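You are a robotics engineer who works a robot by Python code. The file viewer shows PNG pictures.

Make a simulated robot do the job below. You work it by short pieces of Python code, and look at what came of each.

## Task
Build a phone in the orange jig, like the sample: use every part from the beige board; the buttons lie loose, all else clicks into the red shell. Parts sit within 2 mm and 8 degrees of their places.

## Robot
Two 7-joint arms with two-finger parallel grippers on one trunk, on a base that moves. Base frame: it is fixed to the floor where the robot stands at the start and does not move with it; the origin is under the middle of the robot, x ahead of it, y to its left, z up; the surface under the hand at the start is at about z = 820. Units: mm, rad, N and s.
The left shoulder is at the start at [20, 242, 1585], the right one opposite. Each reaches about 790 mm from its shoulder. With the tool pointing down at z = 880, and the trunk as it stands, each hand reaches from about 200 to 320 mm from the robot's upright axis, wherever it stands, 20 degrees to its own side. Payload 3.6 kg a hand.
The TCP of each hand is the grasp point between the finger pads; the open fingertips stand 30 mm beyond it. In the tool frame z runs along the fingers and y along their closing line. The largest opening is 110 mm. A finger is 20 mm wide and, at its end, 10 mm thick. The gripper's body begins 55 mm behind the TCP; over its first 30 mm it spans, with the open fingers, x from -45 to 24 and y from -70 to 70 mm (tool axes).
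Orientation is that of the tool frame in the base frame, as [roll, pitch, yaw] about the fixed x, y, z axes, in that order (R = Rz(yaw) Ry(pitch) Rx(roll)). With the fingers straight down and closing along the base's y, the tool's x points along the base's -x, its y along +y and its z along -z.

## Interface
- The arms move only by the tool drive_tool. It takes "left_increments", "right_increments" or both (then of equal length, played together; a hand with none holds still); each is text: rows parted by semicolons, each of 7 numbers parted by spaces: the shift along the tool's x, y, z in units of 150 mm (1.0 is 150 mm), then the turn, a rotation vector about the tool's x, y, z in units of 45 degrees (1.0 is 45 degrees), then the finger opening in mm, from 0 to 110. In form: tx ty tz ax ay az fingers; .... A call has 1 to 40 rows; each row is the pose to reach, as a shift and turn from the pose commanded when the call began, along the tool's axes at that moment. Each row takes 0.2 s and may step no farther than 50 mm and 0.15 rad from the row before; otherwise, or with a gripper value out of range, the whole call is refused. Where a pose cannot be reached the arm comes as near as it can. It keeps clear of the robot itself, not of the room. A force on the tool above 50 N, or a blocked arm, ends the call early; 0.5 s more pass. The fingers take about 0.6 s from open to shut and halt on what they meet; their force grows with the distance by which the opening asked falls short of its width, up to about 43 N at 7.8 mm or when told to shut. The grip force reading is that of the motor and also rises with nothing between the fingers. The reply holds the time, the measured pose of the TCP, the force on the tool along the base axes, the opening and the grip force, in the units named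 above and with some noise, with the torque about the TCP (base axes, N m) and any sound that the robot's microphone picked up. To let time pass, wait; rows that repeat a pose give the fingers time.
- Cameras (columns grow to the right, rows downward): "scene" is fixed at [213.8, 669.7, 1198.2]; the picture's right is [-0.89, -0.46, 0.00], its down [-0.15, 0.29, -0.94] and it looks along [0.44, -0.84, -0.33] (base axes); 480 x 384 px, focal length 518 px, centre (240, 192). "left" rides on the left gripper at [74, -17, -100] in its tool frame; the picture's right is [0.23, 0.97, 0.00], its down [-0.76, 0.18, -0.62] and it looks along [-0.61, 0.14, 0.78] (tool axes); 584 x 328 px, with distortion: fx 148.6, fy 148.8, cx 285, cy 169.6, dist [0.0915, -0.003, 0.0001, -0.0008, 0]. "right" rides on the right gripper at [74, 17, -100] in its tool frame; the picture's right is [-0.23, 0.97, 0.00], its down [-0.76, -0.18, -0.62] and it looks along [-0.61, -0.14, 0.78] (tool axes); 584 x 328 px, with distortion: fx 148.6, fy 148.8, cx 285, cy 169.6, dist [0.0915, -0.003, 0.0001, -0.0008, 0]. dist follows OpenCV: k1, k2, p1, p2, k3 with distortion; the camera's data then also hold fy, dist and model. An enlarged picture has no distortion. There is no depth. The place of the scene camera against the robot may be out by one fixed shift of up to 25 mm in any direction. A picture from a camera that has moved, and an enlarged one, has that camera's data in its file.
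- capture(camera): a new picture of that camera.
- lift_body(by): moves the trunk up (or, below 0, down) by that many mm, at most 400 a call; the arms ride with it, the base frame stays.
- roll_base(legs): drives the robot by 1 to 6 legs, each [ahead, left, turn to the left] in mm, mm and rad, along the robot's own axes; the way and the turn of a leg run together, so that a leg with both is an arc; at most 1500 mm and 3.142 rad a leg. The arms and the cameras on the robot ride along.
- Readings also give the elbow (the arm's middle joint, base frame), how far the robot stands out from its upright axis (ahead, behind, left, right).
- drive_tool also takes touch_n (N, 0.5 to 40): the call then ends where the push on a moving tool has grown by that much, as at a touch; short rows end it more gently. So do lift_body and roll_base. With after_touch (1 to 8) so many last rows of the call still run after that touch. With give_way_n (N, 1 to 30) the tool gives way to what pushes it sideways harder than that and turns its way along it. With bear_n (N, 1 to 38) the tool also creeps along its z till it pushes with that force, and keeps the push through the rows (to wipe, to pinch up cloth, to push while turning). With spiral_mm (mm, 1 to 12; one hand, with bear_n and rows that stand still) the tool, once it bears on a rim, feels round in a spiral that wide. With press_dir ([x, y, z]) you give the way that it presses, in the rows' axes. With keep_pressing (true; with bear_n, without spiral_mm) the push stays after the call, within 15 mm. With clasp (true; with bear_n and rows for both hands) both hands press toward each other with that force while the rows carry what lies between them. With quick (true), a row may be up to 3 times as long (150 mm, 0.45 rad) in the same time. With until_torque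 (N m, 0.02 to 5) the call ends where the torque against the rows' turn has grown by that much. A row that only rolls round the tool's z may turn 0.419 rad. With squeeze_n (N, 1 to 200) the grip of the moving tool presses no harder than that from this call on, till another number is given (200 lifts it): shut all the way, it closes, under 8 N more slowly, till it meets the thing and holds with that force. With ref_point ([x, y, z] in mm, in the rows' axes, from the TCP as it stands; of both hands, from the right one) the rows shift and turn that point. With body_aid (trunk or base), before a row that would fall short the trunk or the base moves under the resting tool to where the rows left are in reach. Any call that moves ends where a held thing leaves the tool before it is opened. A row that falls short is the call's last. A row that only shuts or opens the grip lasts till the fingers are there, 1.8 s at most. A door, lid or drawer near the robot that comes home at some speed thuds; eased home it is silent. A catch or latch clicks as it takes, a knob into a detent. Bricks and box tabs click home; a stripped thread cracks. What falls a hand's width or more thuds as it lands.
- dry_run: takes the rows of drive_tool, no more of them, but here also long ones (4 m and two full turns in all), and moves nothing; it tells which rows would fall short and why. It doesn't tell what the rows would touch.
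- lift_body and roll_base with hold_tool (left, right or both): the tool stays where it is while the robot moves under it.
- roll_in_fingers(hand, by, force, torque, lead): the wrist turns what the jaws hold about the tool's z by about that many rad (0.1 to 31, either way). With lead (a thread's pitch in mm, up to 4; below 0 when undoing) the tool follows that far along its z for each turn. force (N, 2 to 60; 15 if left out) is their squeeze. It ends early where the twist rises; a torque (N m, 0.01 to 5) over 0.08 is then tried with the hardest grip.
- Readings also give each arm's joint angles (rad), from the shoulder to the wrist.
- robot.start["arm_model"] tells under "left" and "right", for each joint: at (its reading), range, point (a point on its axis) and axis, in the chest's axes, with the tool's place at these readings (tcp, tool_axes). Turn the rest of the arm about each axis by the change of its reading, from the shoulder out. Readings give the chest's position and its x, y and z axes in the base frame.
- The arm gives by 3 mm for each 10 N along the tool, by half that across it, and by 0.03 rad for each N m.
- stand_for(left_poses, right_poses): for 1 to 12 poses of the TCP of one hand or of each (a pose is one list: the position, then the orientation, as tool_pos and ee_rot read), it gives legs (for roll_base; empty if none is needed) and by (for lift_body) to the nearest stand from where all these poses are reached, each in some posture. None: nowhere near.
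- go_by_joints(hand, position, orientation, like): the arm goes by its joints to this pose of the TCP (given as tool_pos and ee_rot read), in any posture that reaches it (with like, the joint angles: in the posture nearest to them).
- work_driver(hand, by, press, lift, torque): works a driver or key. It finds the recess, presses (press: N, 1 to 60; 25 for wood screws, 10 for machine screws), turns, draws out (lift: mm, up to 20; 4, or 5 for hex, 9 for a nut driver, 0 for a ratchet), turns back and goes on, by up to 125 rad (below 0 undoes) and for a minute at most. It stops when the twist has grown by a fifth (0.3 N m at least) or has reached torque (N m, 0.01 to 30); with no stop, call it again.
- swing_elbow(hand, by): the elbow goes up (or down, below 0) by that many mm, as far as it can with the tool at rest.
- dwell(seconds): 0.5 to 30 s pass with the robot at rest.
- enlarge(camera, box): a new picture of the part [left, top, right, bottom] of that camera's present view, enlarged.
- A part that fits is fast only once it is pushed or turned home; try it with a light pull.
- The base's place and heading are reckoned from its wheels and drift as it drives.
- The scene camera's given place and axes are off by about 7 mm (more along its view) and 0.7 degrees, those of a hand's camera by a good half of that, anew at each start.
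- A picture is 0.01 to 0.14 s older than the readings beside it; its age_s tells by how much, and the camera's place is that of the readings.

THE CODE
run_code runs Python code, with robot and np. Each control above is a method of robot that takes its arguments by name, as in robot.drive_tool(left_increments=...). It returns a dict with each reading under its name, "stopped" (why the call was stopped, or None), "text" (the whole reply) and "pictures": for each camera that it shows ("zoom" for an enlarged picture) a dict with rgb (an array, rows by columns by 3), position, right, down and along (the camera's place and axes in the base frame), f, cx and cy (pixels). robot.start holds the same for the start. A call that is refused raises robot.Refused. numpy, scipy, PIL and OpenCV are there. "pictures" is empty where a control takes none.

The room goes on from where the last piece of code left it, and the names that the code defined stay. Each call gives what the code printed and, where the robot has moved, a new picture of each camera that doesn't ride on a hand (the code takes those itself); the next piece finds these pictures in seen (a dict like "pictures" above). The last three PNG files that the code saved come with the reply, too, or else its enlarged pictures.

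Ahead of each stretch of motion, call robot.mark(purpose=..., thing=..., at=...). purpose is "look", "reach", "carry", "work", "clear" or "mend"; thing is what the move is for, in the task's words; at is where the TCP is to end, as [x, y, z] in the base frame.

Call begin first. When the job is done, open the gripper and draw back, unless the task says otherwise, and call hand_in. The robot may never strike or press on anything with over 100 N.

Request:
begin()

```text
The code runs in /workdir/runs/start0.
time_s: 0.0
left_tool_pos: [344.8, 48.6, 1103.7]
left_ee_rot: [-3.141, -0.001, 3.141]
left_force: [-0.4, -0.8, 0.2]
left_moment: [0.03, -0.03, 0.02]
left_opening: 109.9
left_grasp_force: 0.2
left_joint angles: [0.175, -0.08, -0.546, 1.517, 0.745, -2.11, 1.278]
left_elbow: [99.1, 201.7, 1284.7]
right_tool_pos: [435.4, -327.5, 1172.2]
right_ee_rot: [-3.141, -0.001, 3.142]
right_force: [0.4, 0.1, 0.0]
right_moment: [0.0, -0.02, -0.03]
right_opening: 109.8
right_grasp_force: 0.0
right_joint angles: [0.407, -0.087, 0.38, 1.504, 2.037, 2.347, 1.881]
right_elbow: [169.9, -224.3, 1313.3]
trunk travel left (down, up): [-699.0, 65.0]
robot x, y, heading: [-3.1, -2.1, 0.001]
stands out: [489.0, 275.0, 300.0, 396.0]
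chest position: [-0.1, -0.5, 1585.3]
chest axes: [[1.0, 0.0, -0.0015], [0.0, 1.0, 0.0001], [0.0015, -0.0001, 1.0]]
at 0 s; pictures: scene
```

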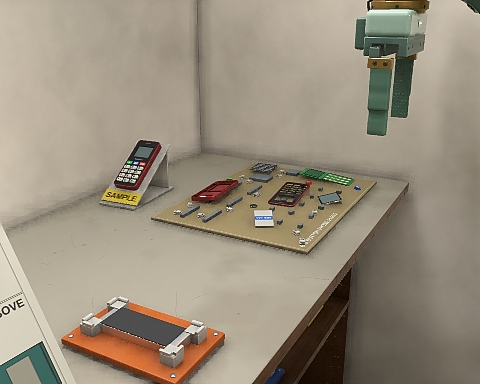

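```python
from PIL import Image
import numpy as np, json
print(robot.start.keys())
print({k:v for k,v in robot.start.items() if k not in('pictures','text')})
def save(p,name,scale=1):
    im=Image.fromarray(p['rgb'])
    if scale!=1: im=im.resize((int(im.width*scale),int(im.height*scale)),Image.LANCZOS)
    im.save(name)
r=robot.capture(camera='left'); pl=r['pictures']['left']; save(pl,'l.png',2)
r=robot.capture(camera='right'); pr=r['pictures']['right']; save(pr,'r.png',2)
print({k:v for k,v in pl.items() if k!='rgb'})
print({k:v for k,v in pr.items() if k!='rgb'})
r=robot.enlarge(camera='scene',box=[140,140,390,270]); z=r['pictures']['zoom']; save(z,'z.png'); print(z['rgb'].shape,{k:v for k,v in z.items() if k!='rgb'})
```

```text
dict_keys(['stopped', 'text', 'time_s', 'left_tool_pos', 'left_ee_rot', 'left_force', 'left_moment', 'left_opening', 'left_grasp_force', 'left_joint angles', 'left_elbow', 'right_tool_pos', 'right_ee_rot', 'right_force', 'right_moment', 'right_opening', 'right_grasp_force', 'right_joint angles', 'right_elbow', 'trunk travel left (down, up)', 'robot x, y, heading', 'stands out', 'chest position', 'chest axes', 'pictures', 'arm_model'])
{'stopped': None, 'time_s': 0.0, 'left_tool_pos': [344.8, 48.6, 1103.7], 'left_ee_rot': [-3.141, -0.001, 3.141], 'left_force': [-0.4, -0.8, 0.2], 'left_moment': [0.03, -0.03, 0.02], 'left_opening': 109.9, 'left_grasp_force': 0.2, 'left_joint angles': [0.175, -0.08, -0.546, 1.517, 0.745, -2.11, 1.278], 'left_elbow': [99.1, 201.7, 1284.7], 'right_tool_pos': [435.4, -327.5, 1172.2], 'right_ee_rot': [-3.141, -0.001, 3.142], 'right_force': [0.4, 0.1, 0.0], 'right_moment': [0.0, -0.02, -0.03], 'right_opening': 109.8, 'right_grasp_force': 0.0, 'right_joint angles': [0.407, -0.087, 0.38, 1.504, 2.037, 2.347, 1.881], 'right_elbow':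 [169.9, -224.3, 1313.3], 'trunk travel left (down, up)': [-699.0, 65.0], 'robot x, y, heading': [-3.1, -2.1, 0.001], 'stands out': [489.0, 275.0, 300.0, 396.0], 'chest position': [-0.1, -0.5, 1585.3], 'chest axes': [[1.0, 0.0, -0.0015], [0.0, 1.0, 0.0001], [0.0015, -0.0001, 1.0]], 'arm_model': {'left': {'at': [0.17383, -0.08063, -0.54664, 1.51739, 0.74526, -2.11098, 1.27793], 'range': [[-1.15192, 2.96706], [-0.40143, 2.56563], [-2.56563, 2.56563], [0.03491, 2.51327], [-2.86234, 2.86234], [-2.86234, 2.86234], [-3.00197, 3.00197]], 'point': [[19.5, 173.8, 0.2], [19.5, 241.8, 0.2], [35.7, 234.3, -91.6], [97.7, 201.6, -300.5], [179.1, 152.0, -316.8], [344.0, 49.8, -290.0], [344.0, 49.8, -345.0]], 'axis': [[0.0, -1.0, 0.0001], [0.9849, 0.0, 0.1733], [-0.1727, 0.0806, 0.9817], [-0.5239, -0.8515, -0.0223], [-0.8421, 0.5217, -0.1366], [-0.8298, -0.2499, 0.4991], [-0.0014, 0.0001, 1.0]], 'slides': [False, False, False, False, False, False, False], 'tcp': [344.2, 49.8, -480.0], 'tool_axes': [[-1.0, 0.0001, -0.0014], [0.0001, 1.0, -0.0001], [0.0014, -0.0001, -1.0]]}, 'right': {'at': [0.40736, -0.08814, 0.38013, 1.50482, 2.03593, 2.34764, 1.88129], 'range': [[-1.15192, 2.96706], [-0.40143, 2.56563], [-2.56563, 2.56563], [0.03491, 2.51327], [-2.86234, 2.86234], [-2.86234, 2.86234], [-3.00197, 3.00197]], 'point': [[19.5, -173.5, 0.3], [19.5, -241.6, 0.3], [56.5, -233.4, -85.3], [168.0, -224.9, -275.2], [259.8, -255.1, -276.9], [434.0, -326.2, -222.6], [434.1, -326.2, -277.6]], 'axis': [[0.0, -1.0, 0.0001], [-0.918, 0.0, -0.3965], [0.395, 0.0879, -0.9145], [-0.3083, -0.925, -0.2221], [0.8896, -0.363, 0.2772], [0.8255, 0.2645, -0.4985], [0.002, 0.0, -1.0]], 'slides': [False, False, False, False, False, False, False], 'tcp': [434.4, -326.2, -412.6], 'tool_axes': [[-1.0, 0.0001, -0.002],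 [0.0001, 1.0, 0.0], [0.002, 0.0, -1.0]]}}}
{'position': array([ 271.4,   34.3, 1204. ]), 'right': array([-2.270e-01,  9.739e-01, -1.000e-04]), 'down': array([0.7615, 0.1776, 0.6234]), 'along': array([ 0.6071,  0.1414, -0.7819]), 'f': 148.6, 'cx': 285.0, 'cy': 169.6, 'fy': 148.8, 'dist': array([ 0.0915, -0.003 ,  0.0001, -0.0008,  0.    ]), 'model': 'radial', 'age_s': 0.045}
{'position': array([ 361.5, -310.1, 1271. ]), 'right': array([0.2274, 0.9738, 0.    ]), 'down': array([ 0.7616, -0.1779,  0.6232]), 'along': array([ 0.6068, -0.1417, -0.7821]), 'f': 148.6, 'cx': 285.0, 'cy': 169.6, 'fy': 148.8, 'dist': array([ 0.0915, -0.003 ,  0.0001, -0.0008,  0.    ]), 'model': 'radial', 'age_s': 0.025}
(384, 480, 3) {'position': array([ 213.8,  669.7, 1198.2]), 'right': array([-0.8861, -0.4635,  0.    ]), 'down': array([-0.1533,  0.2931, -0.9437]), 'along': array([ 0.4374, -0.8362, -0.3308]), 'f': 994.1, 'cx': 192.0, 'cy': 167.0, 'age_s': 0.05}
at 0 s; pictures: l.png, r.png, z.png
```

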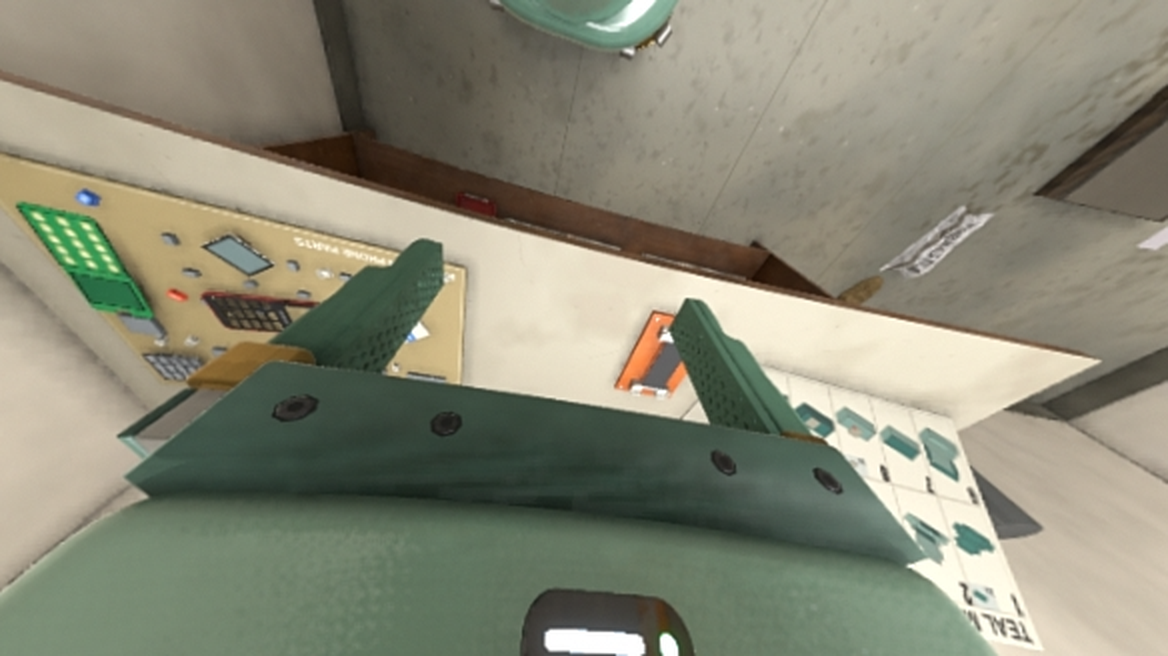

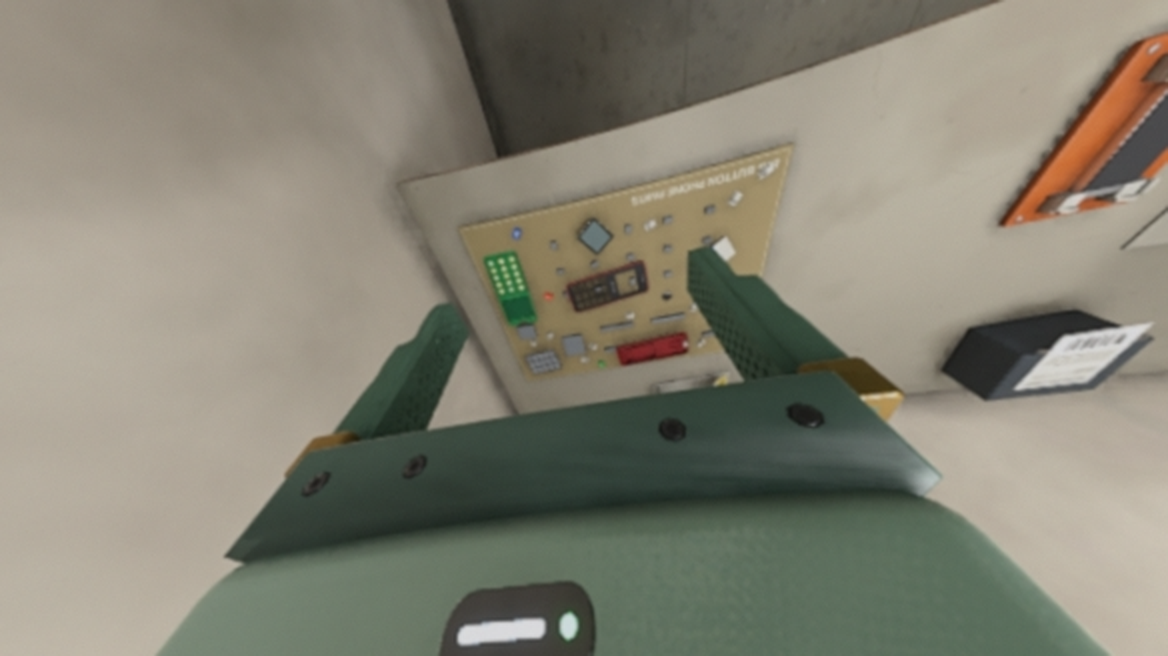

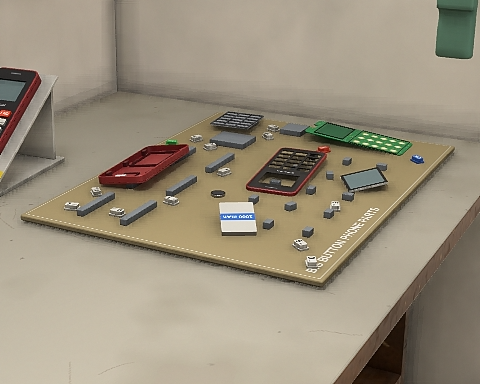

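```python
def zoom(cam,box,name=None,scale=2):
    r=robot.enlarge(camera=cam,box=box); z=r['pictures']['zoom']
    if name: save(z,name,scale)
    return z
z1=zoom('scene',[165,165,265,245],'a.png',2.5)
z2=zoom('scene',[240,155,340,235],'b.png',2.5)
z3=zoom('scene',[85,130,185,210],'c.png',2.5)
```

```text
at 0 s; pictures: a.png, b.png, c.png
```

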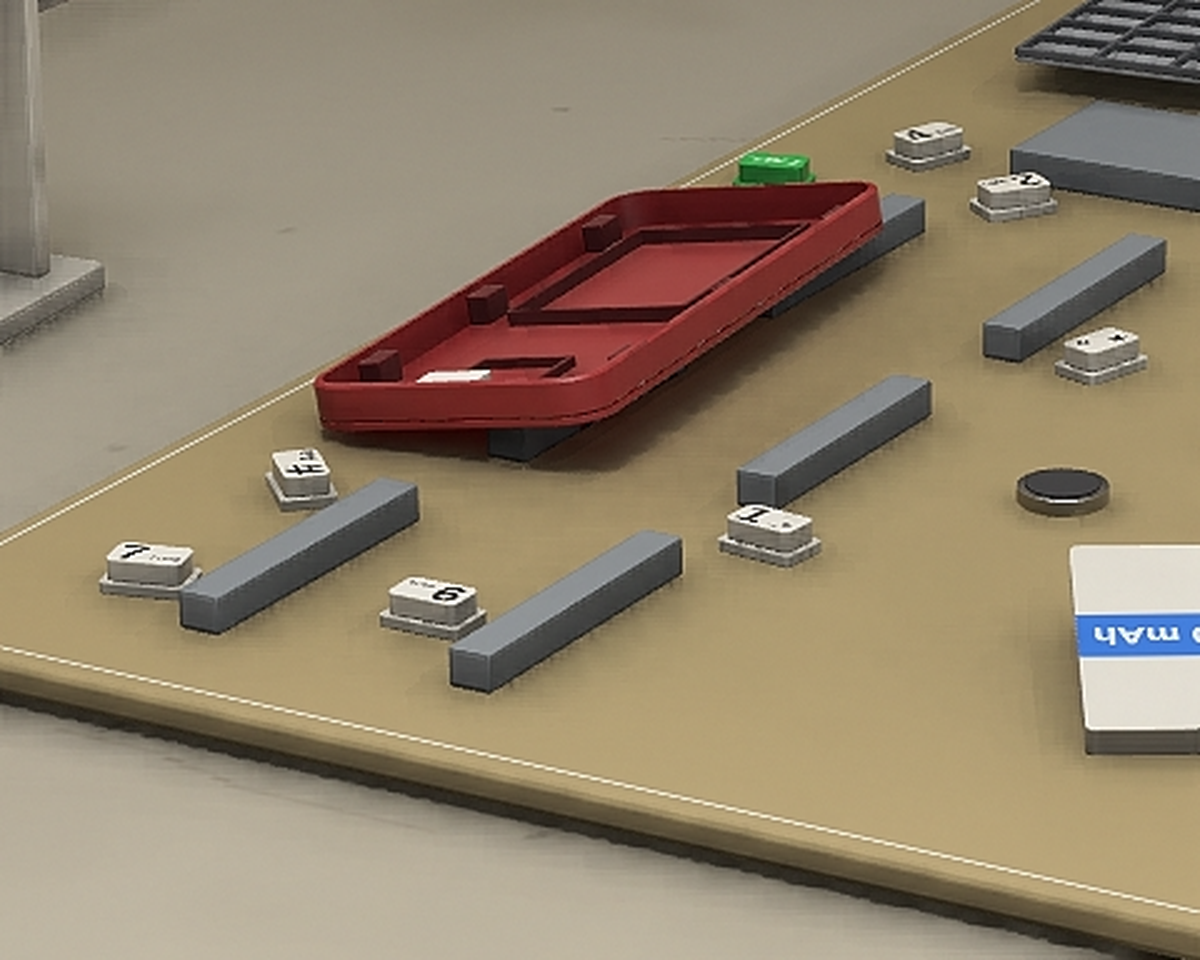

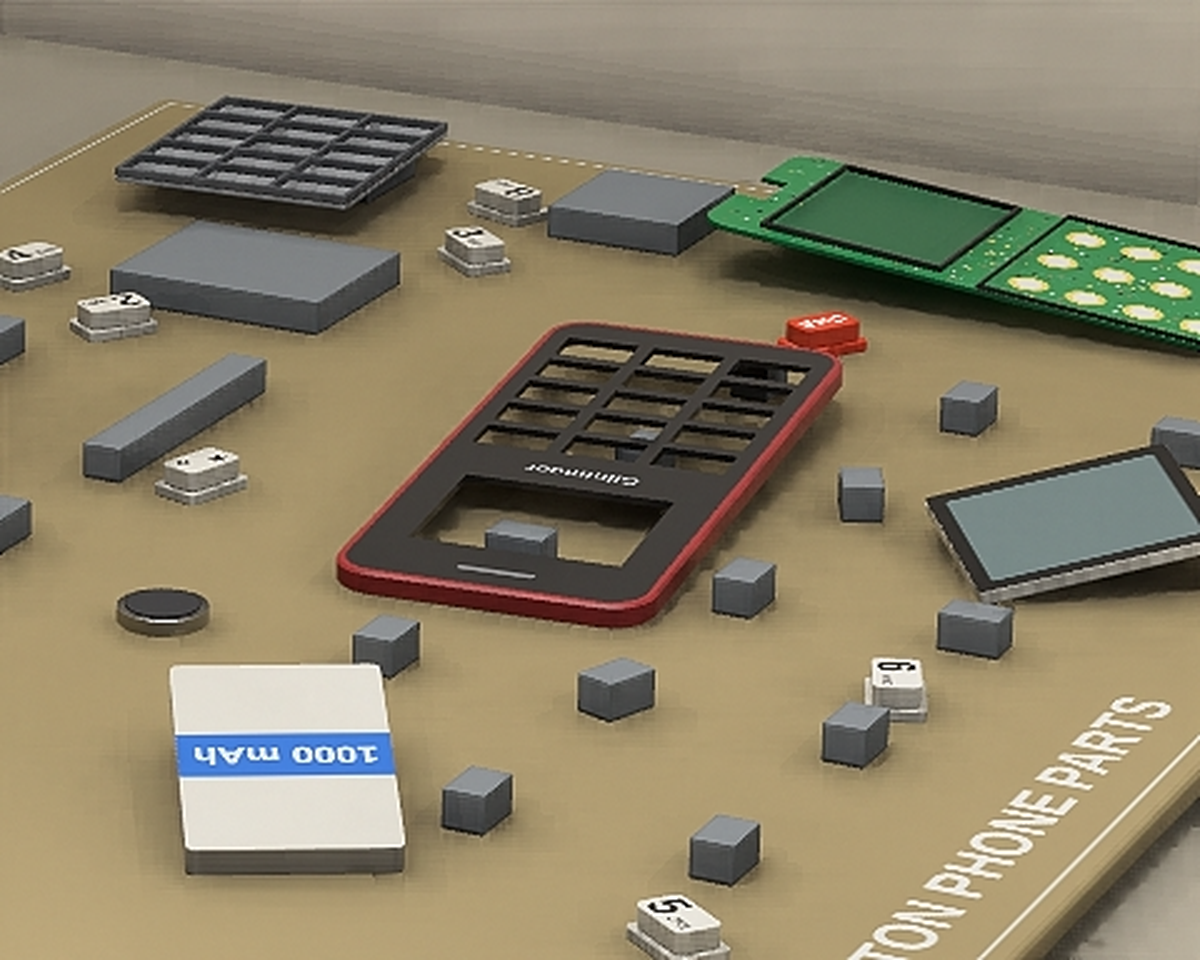

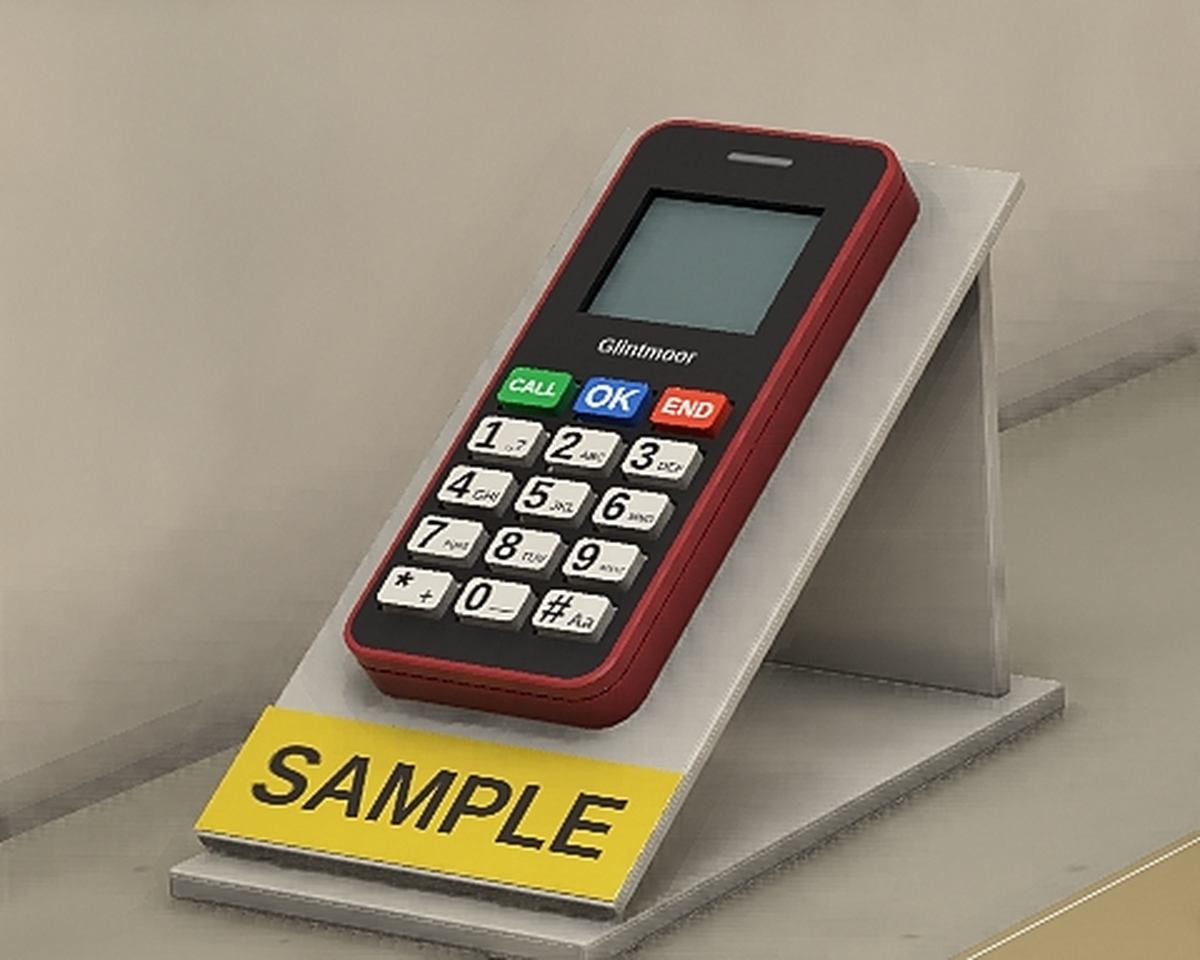

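```python
z4=zoom('scene',[280,160,380,260],'a.png',2.5)
z5=zoom('scene',[55,270,235,384],'b.png',2.5)
z6=zoom('right',[220,60,410,200],'c.png',2.5)
print(z6['rgb'].shape)
```

```text
(327, 584, 3)
at 0 s; pictures: a.png, b.png, c.png
```

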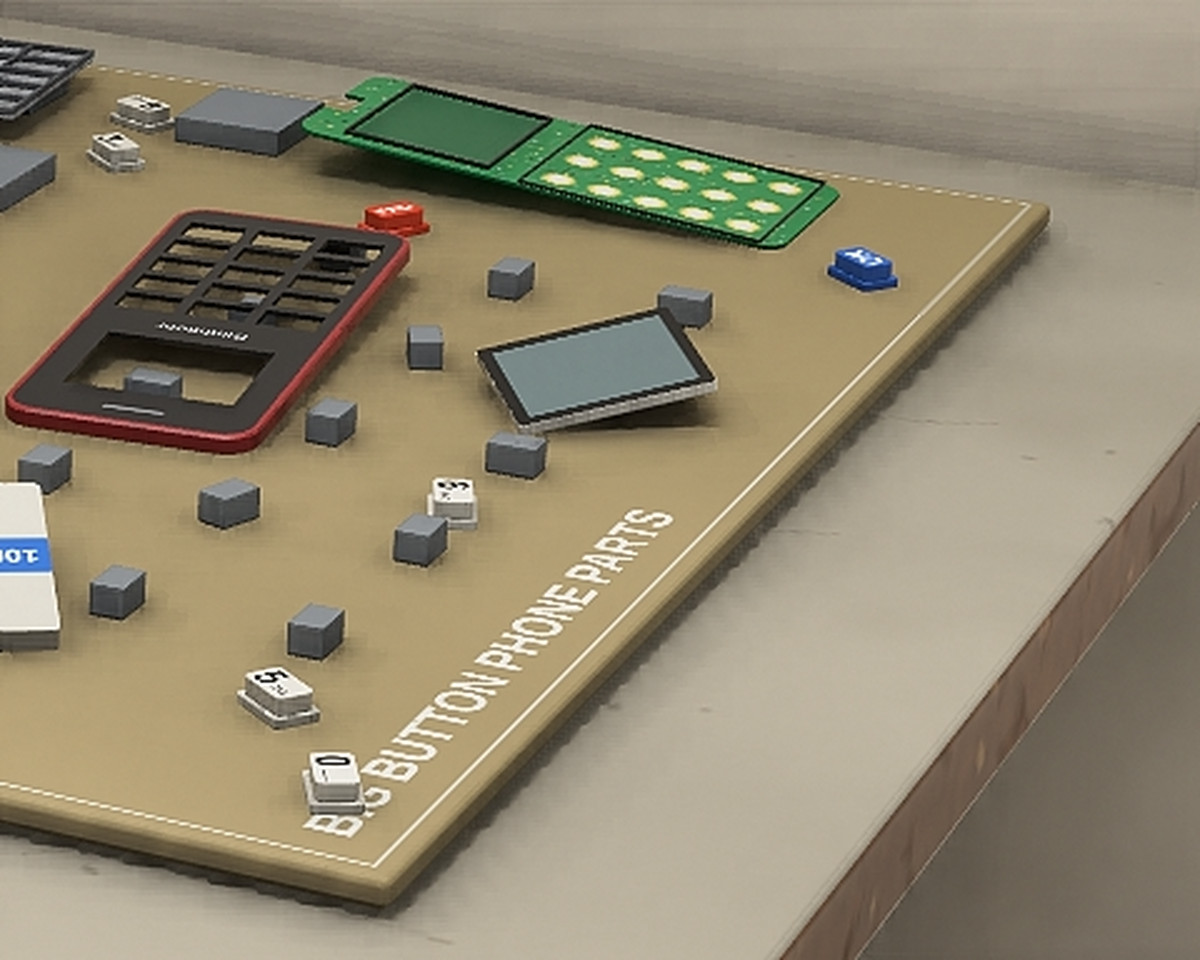

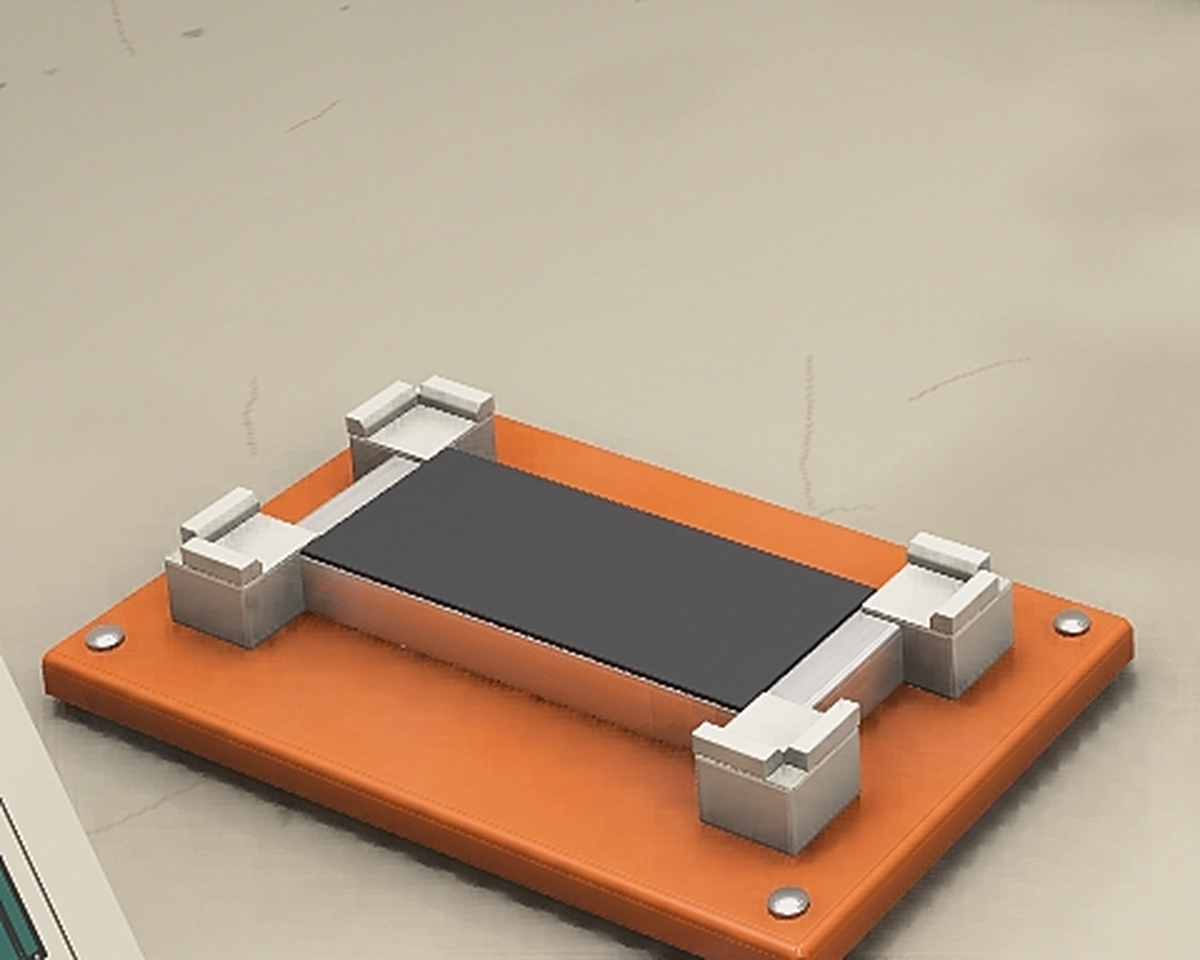

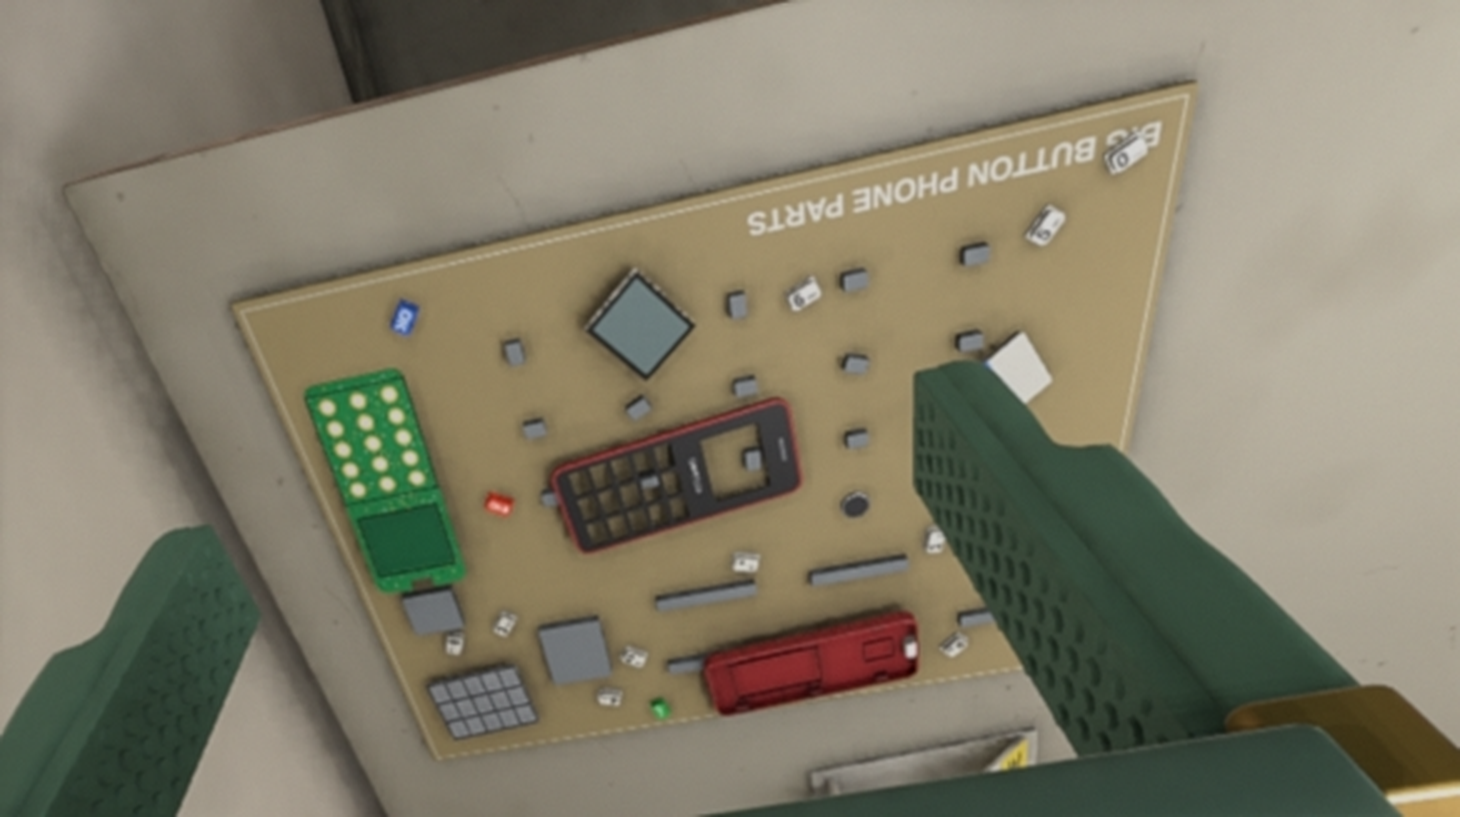

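```python
z=zoom('left',[370,160,550,328],'a.png',2.5)
z=zoom('right',[295,150,355,195],'b.png',2.5)
z=zoom('scene',[185,165,245,213],'c.png',2.5)
print(z['f'])
```

```text
4142.2
at 0 s; pictures: a.png, b.png, c.png
```

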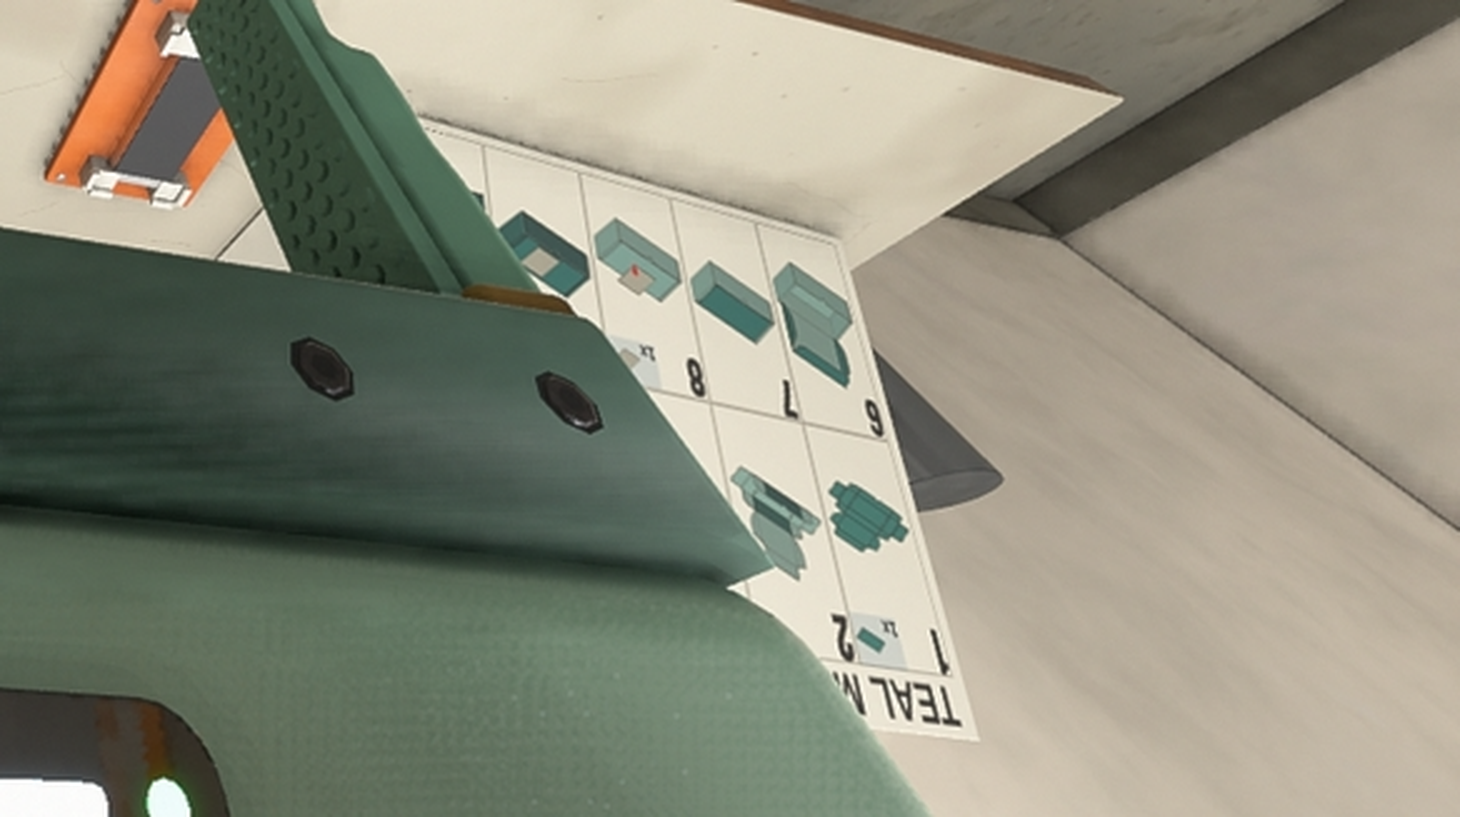

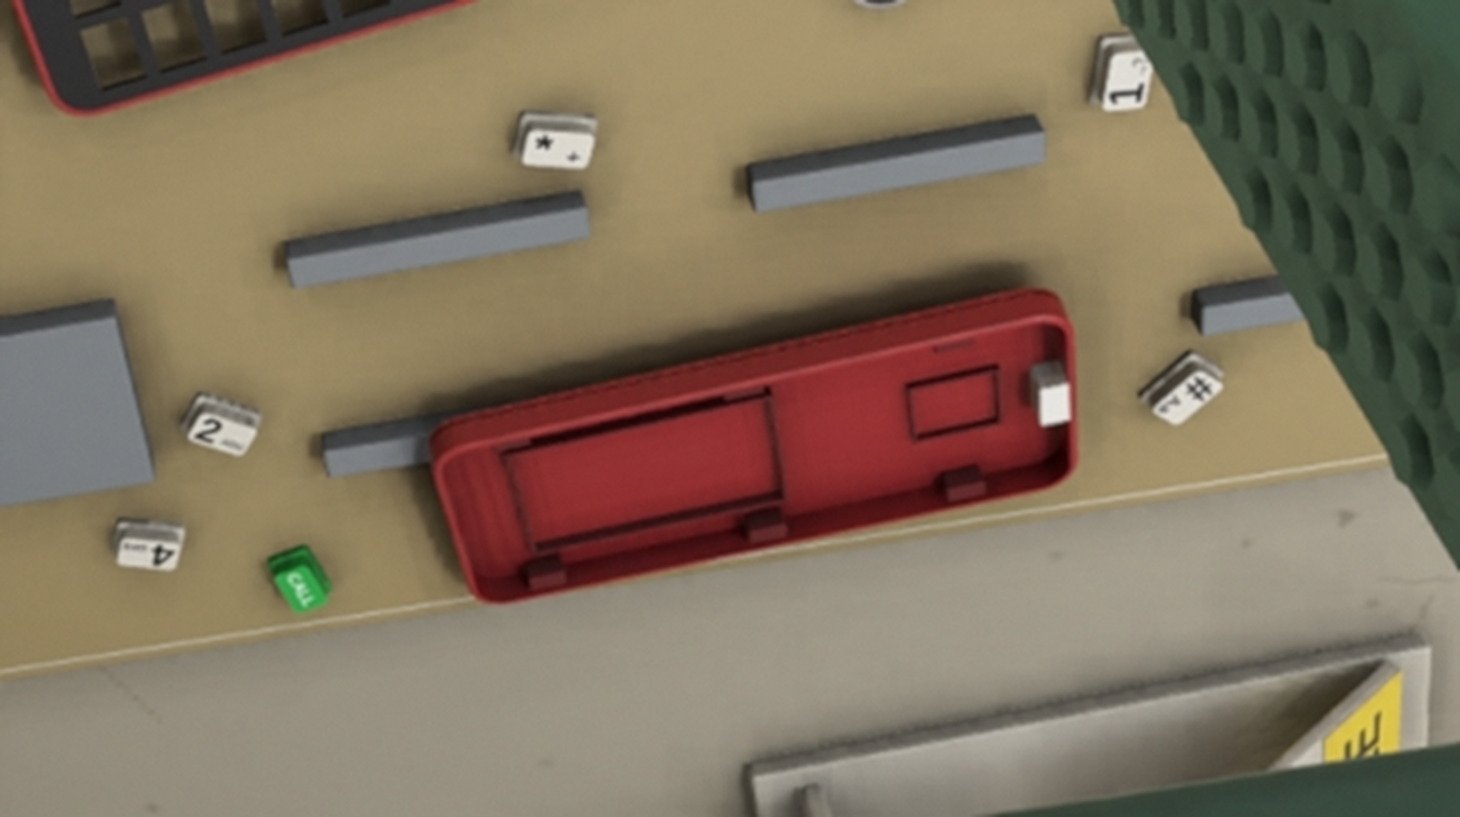

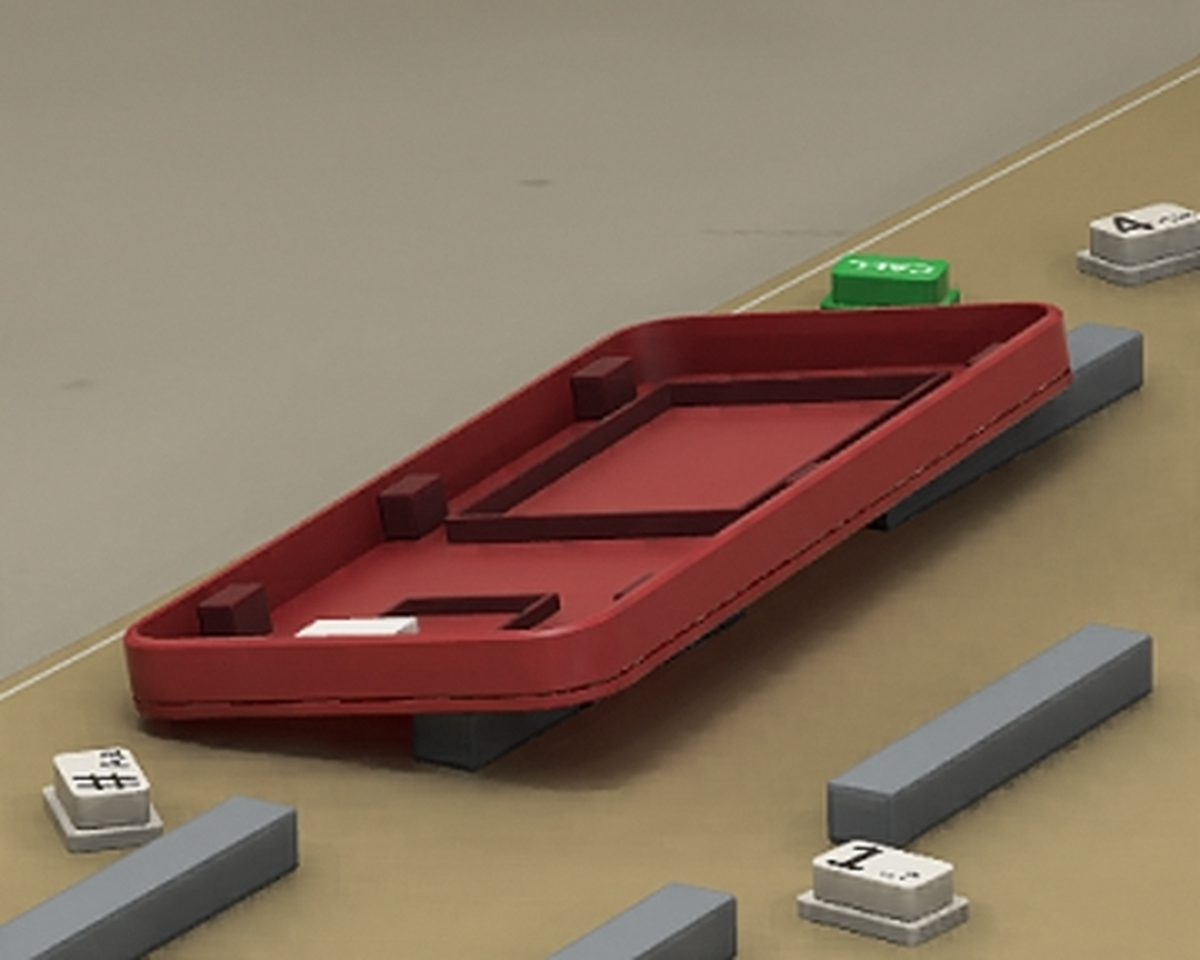

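```python
import cv2, pickle, os
from scipy.spatial.transform import Rotation as Rot
from scipy.optimize import least_squares
from PIL import ImageDraw
np.set_printoptions(precision=2,suppress=True,linewidth=160)
def camR(p):
    M=np.stack([p['right'],p['down'],p['along']],1).astype(float)
    U,S,Vt=np.linalg.svd(M); return U@Vt
def proj(p,X):
    X=np.atleast_2d(X).astype(float)
    c=(X-p['position'])@camR(p)
    x=c[:,0]/c[:,2]; y=c[:,1]/c[:,2]
    if 'dist' in p and p['dist'] is not None:
        k1,k2,p1,p2,k3=p['dist']; r2=x*x+y*y; k=1+k1*r2+k2*r2*r2+k3*r2**3
        x,y=x*k+2*p1*x*y+p2*(r2+2*x*x), y*k+p1*(r2+2*y*y)+2*p2*x*y
    return np.stack([p['f']*x+p['cx'],p.get('fy',p['f'])*y+p['cy']],1)
def ray(p,uv):
    uv=np.atleast_2d(uv).astype(float)
    if 'dist' in p and p['dist'] is not None:
        K=np.array([[p['f'],0,p['cx']],[0,p.get('fy',p['f']),p['cy']],[0,0,1]])
        n=cv2.undistortPointsIter(uv[:,None,:],K,np.array(p['dist'],float),None,None,(3,100,1e-9))[:,0]
    else:
        n=(uv-[p['cx'],p['cy']])/[p['f'],p.get('fy',p['f'])]
    d=np.c_[n,np.ones(len(n))]@camR(p).T
    return d/np.linalg.norm(d,axis=1,keepdims=True)
def onz(p,uv,z):
    d=ray(p,uv); t=(z-p['position'][2])/d[:,2]
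    return p['position']+d*t[:,None]
S0=robot.start['pictures']['scene']
print('board',onz(S0,[[151,218],[308,252],[376,181],[252,163]],825))
print('jig',onz(S0,[[61,338],[175,380],[225,333],[113,304]],828))
print('table',onz(S0,[[409,183],[260,384],[200,153]],820))
print('board r',onz(pr,np.array([[460,228],[793,144],[527,379]])/2,825))
print('jig l',onz(pl,np.array([[652,311],[615,387]])/2,828))
print('board l',onz(pl,np.array([[467,267]])/2,825))
```

```text
board [[ 788.16  -62.37  825.  ]
 [ 470.95  -62.15  825.  ]
 [ 463.52 -488.27  825.  ]
 [ 785.09 -489.6   825.  ]]
jig [[648.27 301.69 828.  ]
 [484.8  300.5  828.  ]
 [479.17 201.74 828.  ]
 [643.98 213.53 828.  ]]
table [[ 395.29 -524.35  820.  ]
 [ 406.22  255.54  820.  ]
 [ 967.27 -528.04  820.  ]]
board r [[ 470.59 -499.41  825.  ]
 [ 477.01  -61.83  825.  ]
 [ 792.48 -505.16  825.  ]]
jig l [[483.09 209.44 828.  ]
 [654.26 208.84 828.  ]]
board l [[476.11 -60.57 825.  ]]
at 0 s; pictures: none, as the robot has not moved
```

```python
def tiles(cam,box,w,h,ov=0.15):
    out=[]
    nx=int(np.ceil((box[2]-box[0]-w*ov)/(w*(1-ov)))); ny=int(np.ceil((box[3]-box[1]-h*ov)/(h*(1-ov))))
    for x in np.linspace(box[0],box[2]-w,max(nx,1)):
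        for y in np.linspace(box[1],box[3]-h,max(ny,1)):
            out.append(robot.enlarge(camera=cam,box=[int(x),int(y),int(x+w),int(y+h)])['pictures']['zoom'])
    return out
def ortho(ps,x0,x1,y0,y1,z,s):
    # image: up=+x, left=+y
    if isinstance(ps,dict): ps=[ps]
    W=int((y1-y0)*s); H=int((x1-x0)*s)
    yy,xx=np.meshgrid(y1-(np.arange(W)+.5)/s, x1-(np.arange(H)+.5)/s)
    X=np.stack([xx.ravel(),yy.ravel(),np.full(xx.size,z)],1)
    out=np.zeros((H,W,3),np.uint8); best=np.zeros((H,W))
    for p in ps:
        uv=proj(p,X).reshape(H,W,2).astype(np.float32)
        h,w=p['rgb'].shape[:2]
        m=np.minimum(np.minimum(uv[...,0],w-1-uv[...,0]),np.minimum(uv[...,1],h-1-uv[...,1]))
        m=np.where(((X-p['position'])@p['along']).reshape(H,W)>0,m,-1)
        im=cv2.remap(p['rgb'],uv[...,0],uv[...,1],cv2.INTER_CUBIC)
        k=m>best; out[k]=im[k]; best[k]=m[k]
    return out
def grid(im,x0,x1,y0,y1,s,step=50):
    I=Image.fromarray(im); d=ImageDraw.Draw(I)
    for x in np.arange(np.ceil(x0/step)*step,x1,step):
        v=(x1-x)*s; d.line([(0,v),(12,v)],fill=(255,255,0)); d.text((14,v-5),'%d'%x,fill=(255,255,0))
        for y in np.arange(np.ceil(y0/step)*step,y1,step):
            u=(y1-y)*s; d.line([(u-3,v),(u+3,v)],fill=(0,255,255)); d.line([(u,v-3),(u,v+3)],fill=(0,255,255))
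    for y in np.arange(np.ceil(y0/step)*step,y1,step):
        u=(y1-y)*s; d.line([(u,0),(u,12)],fill=(255,255,0)); d.text((u-10,14),'%d'%y,fill=(255,255,0))
    return I
TS=tiles('scene',[140,150,390,265],80,64)
TR=tiles('right',[222,62,408,200],64,36)
print(len(TS),len(TR),TR[0]['f'],TS[0]['f'])
b=(460,810,-520,-45)
grid(ortho(TS,*b,833,3),*b,3).save('a.png')
grid(ortho(TR,*b,833,3),*b,3).save('b.png')
D=[-np.pi,0,np.pi]
for pts in ([[570,255,870]],[[770,-470,860],[490,-80,860],[770,-80,860],[490,-470,860]],[[770,-470,860],[490,-80,860],[770,-80,860],[490,-470,860],[570,255,870]]):
    print(robot.stand_for(right_poses=[p+D for p in pts])['text'])
```

```text
8 20 1404.6 3106.7
legs: [[150.0, 150.0, 0.0]]
by: -500.0
legs: [[150.0, -75.0, 0.0], [0.0, 0.0, 0.262]]
by: -500.0
legs: [[225.0, -75.0, 0.0], [0.0, 0.0, 1.047]]
by: -300.0
at 0 s; pictures: scene, a.png, b.png
```

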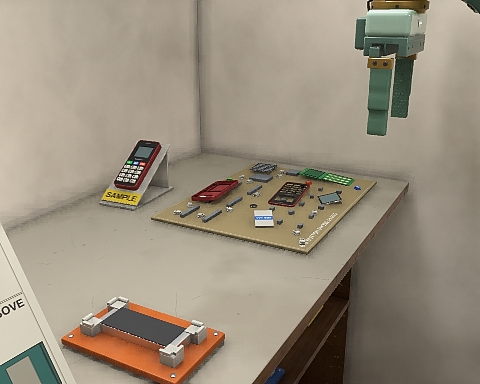

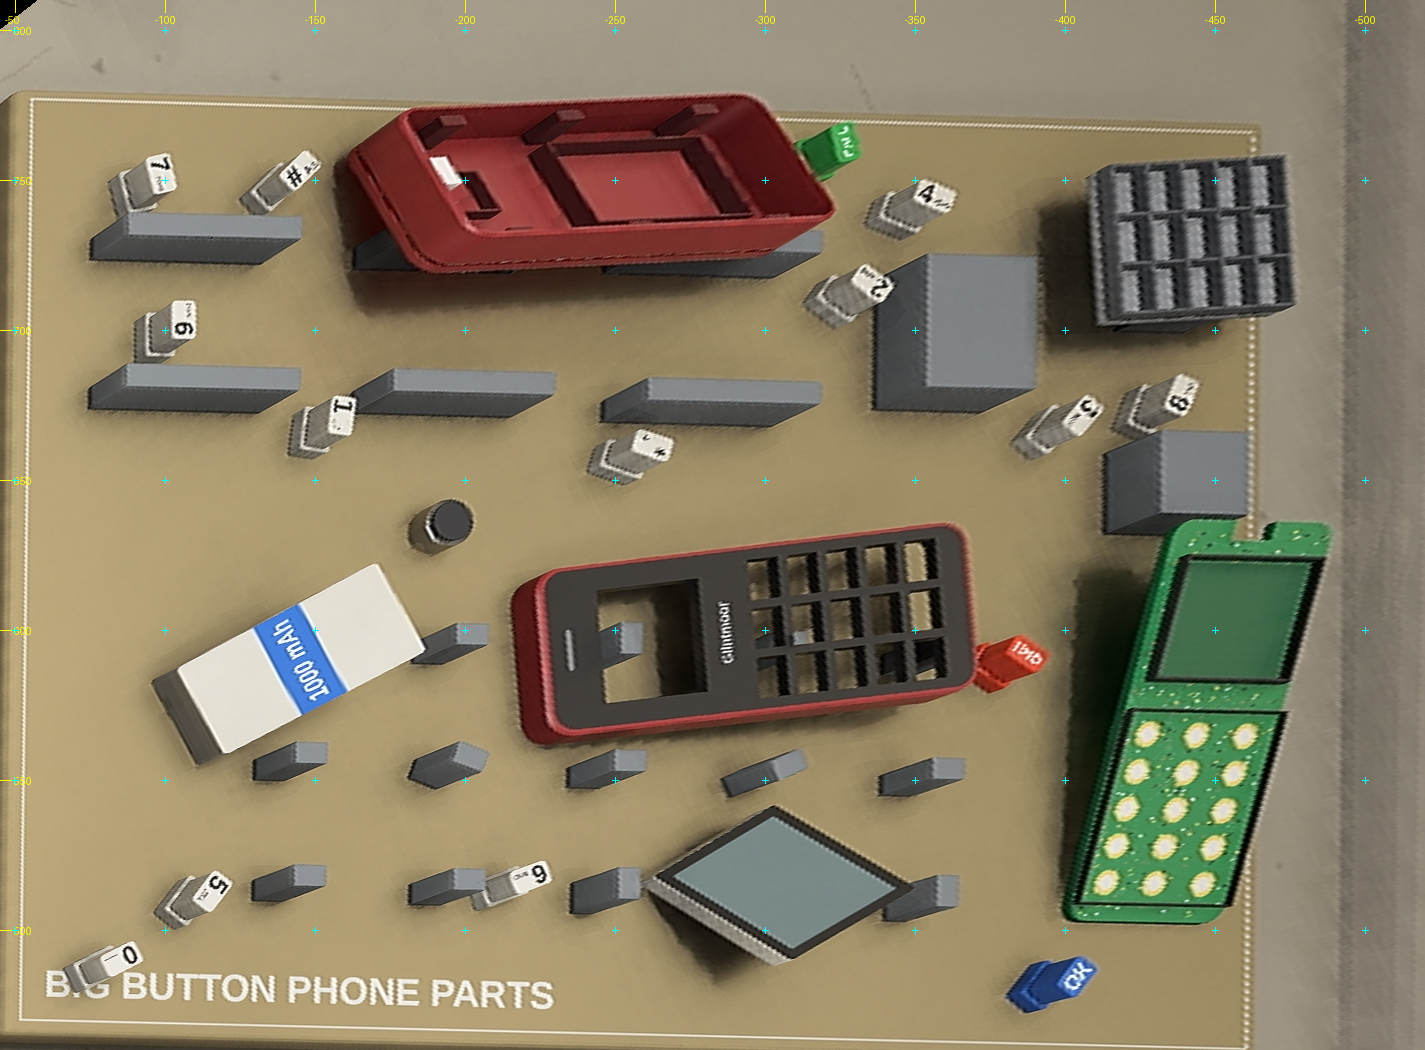

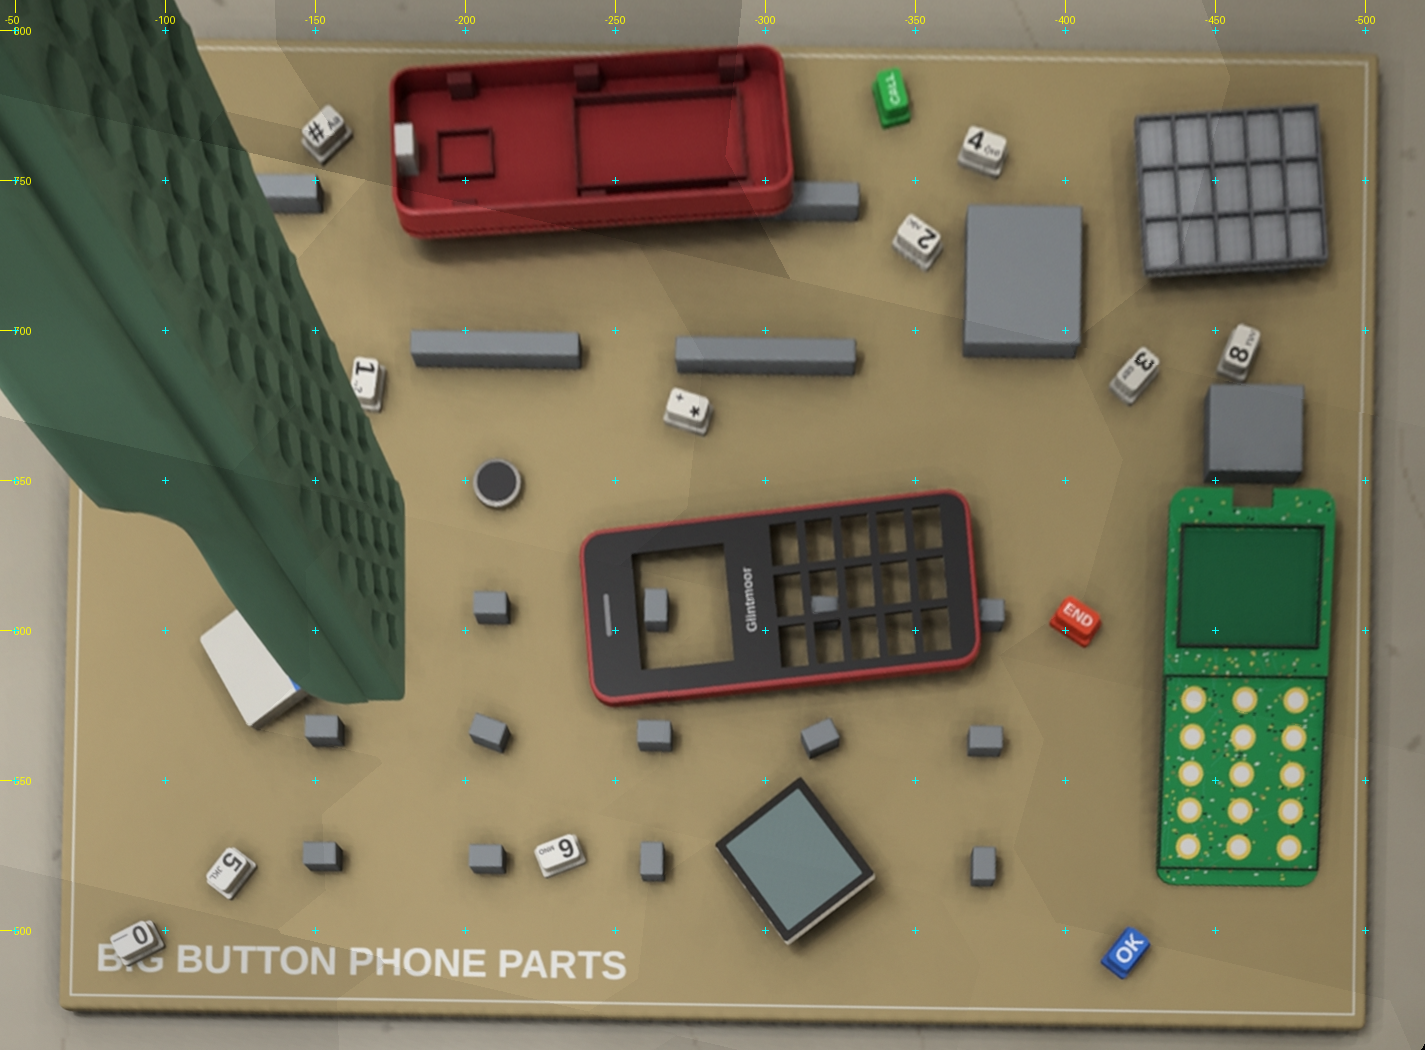

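```python
za=zoom('left',[120,0,440,180],'a.png',2.5)
zb=zoom('scene',[340,0,460,150],'b.png',2.5)
zc=zoom('scene',[240,230,430,384],'c.png',2)
```

```text
at 0 s; pictures: a.png, b.png, c.png
```

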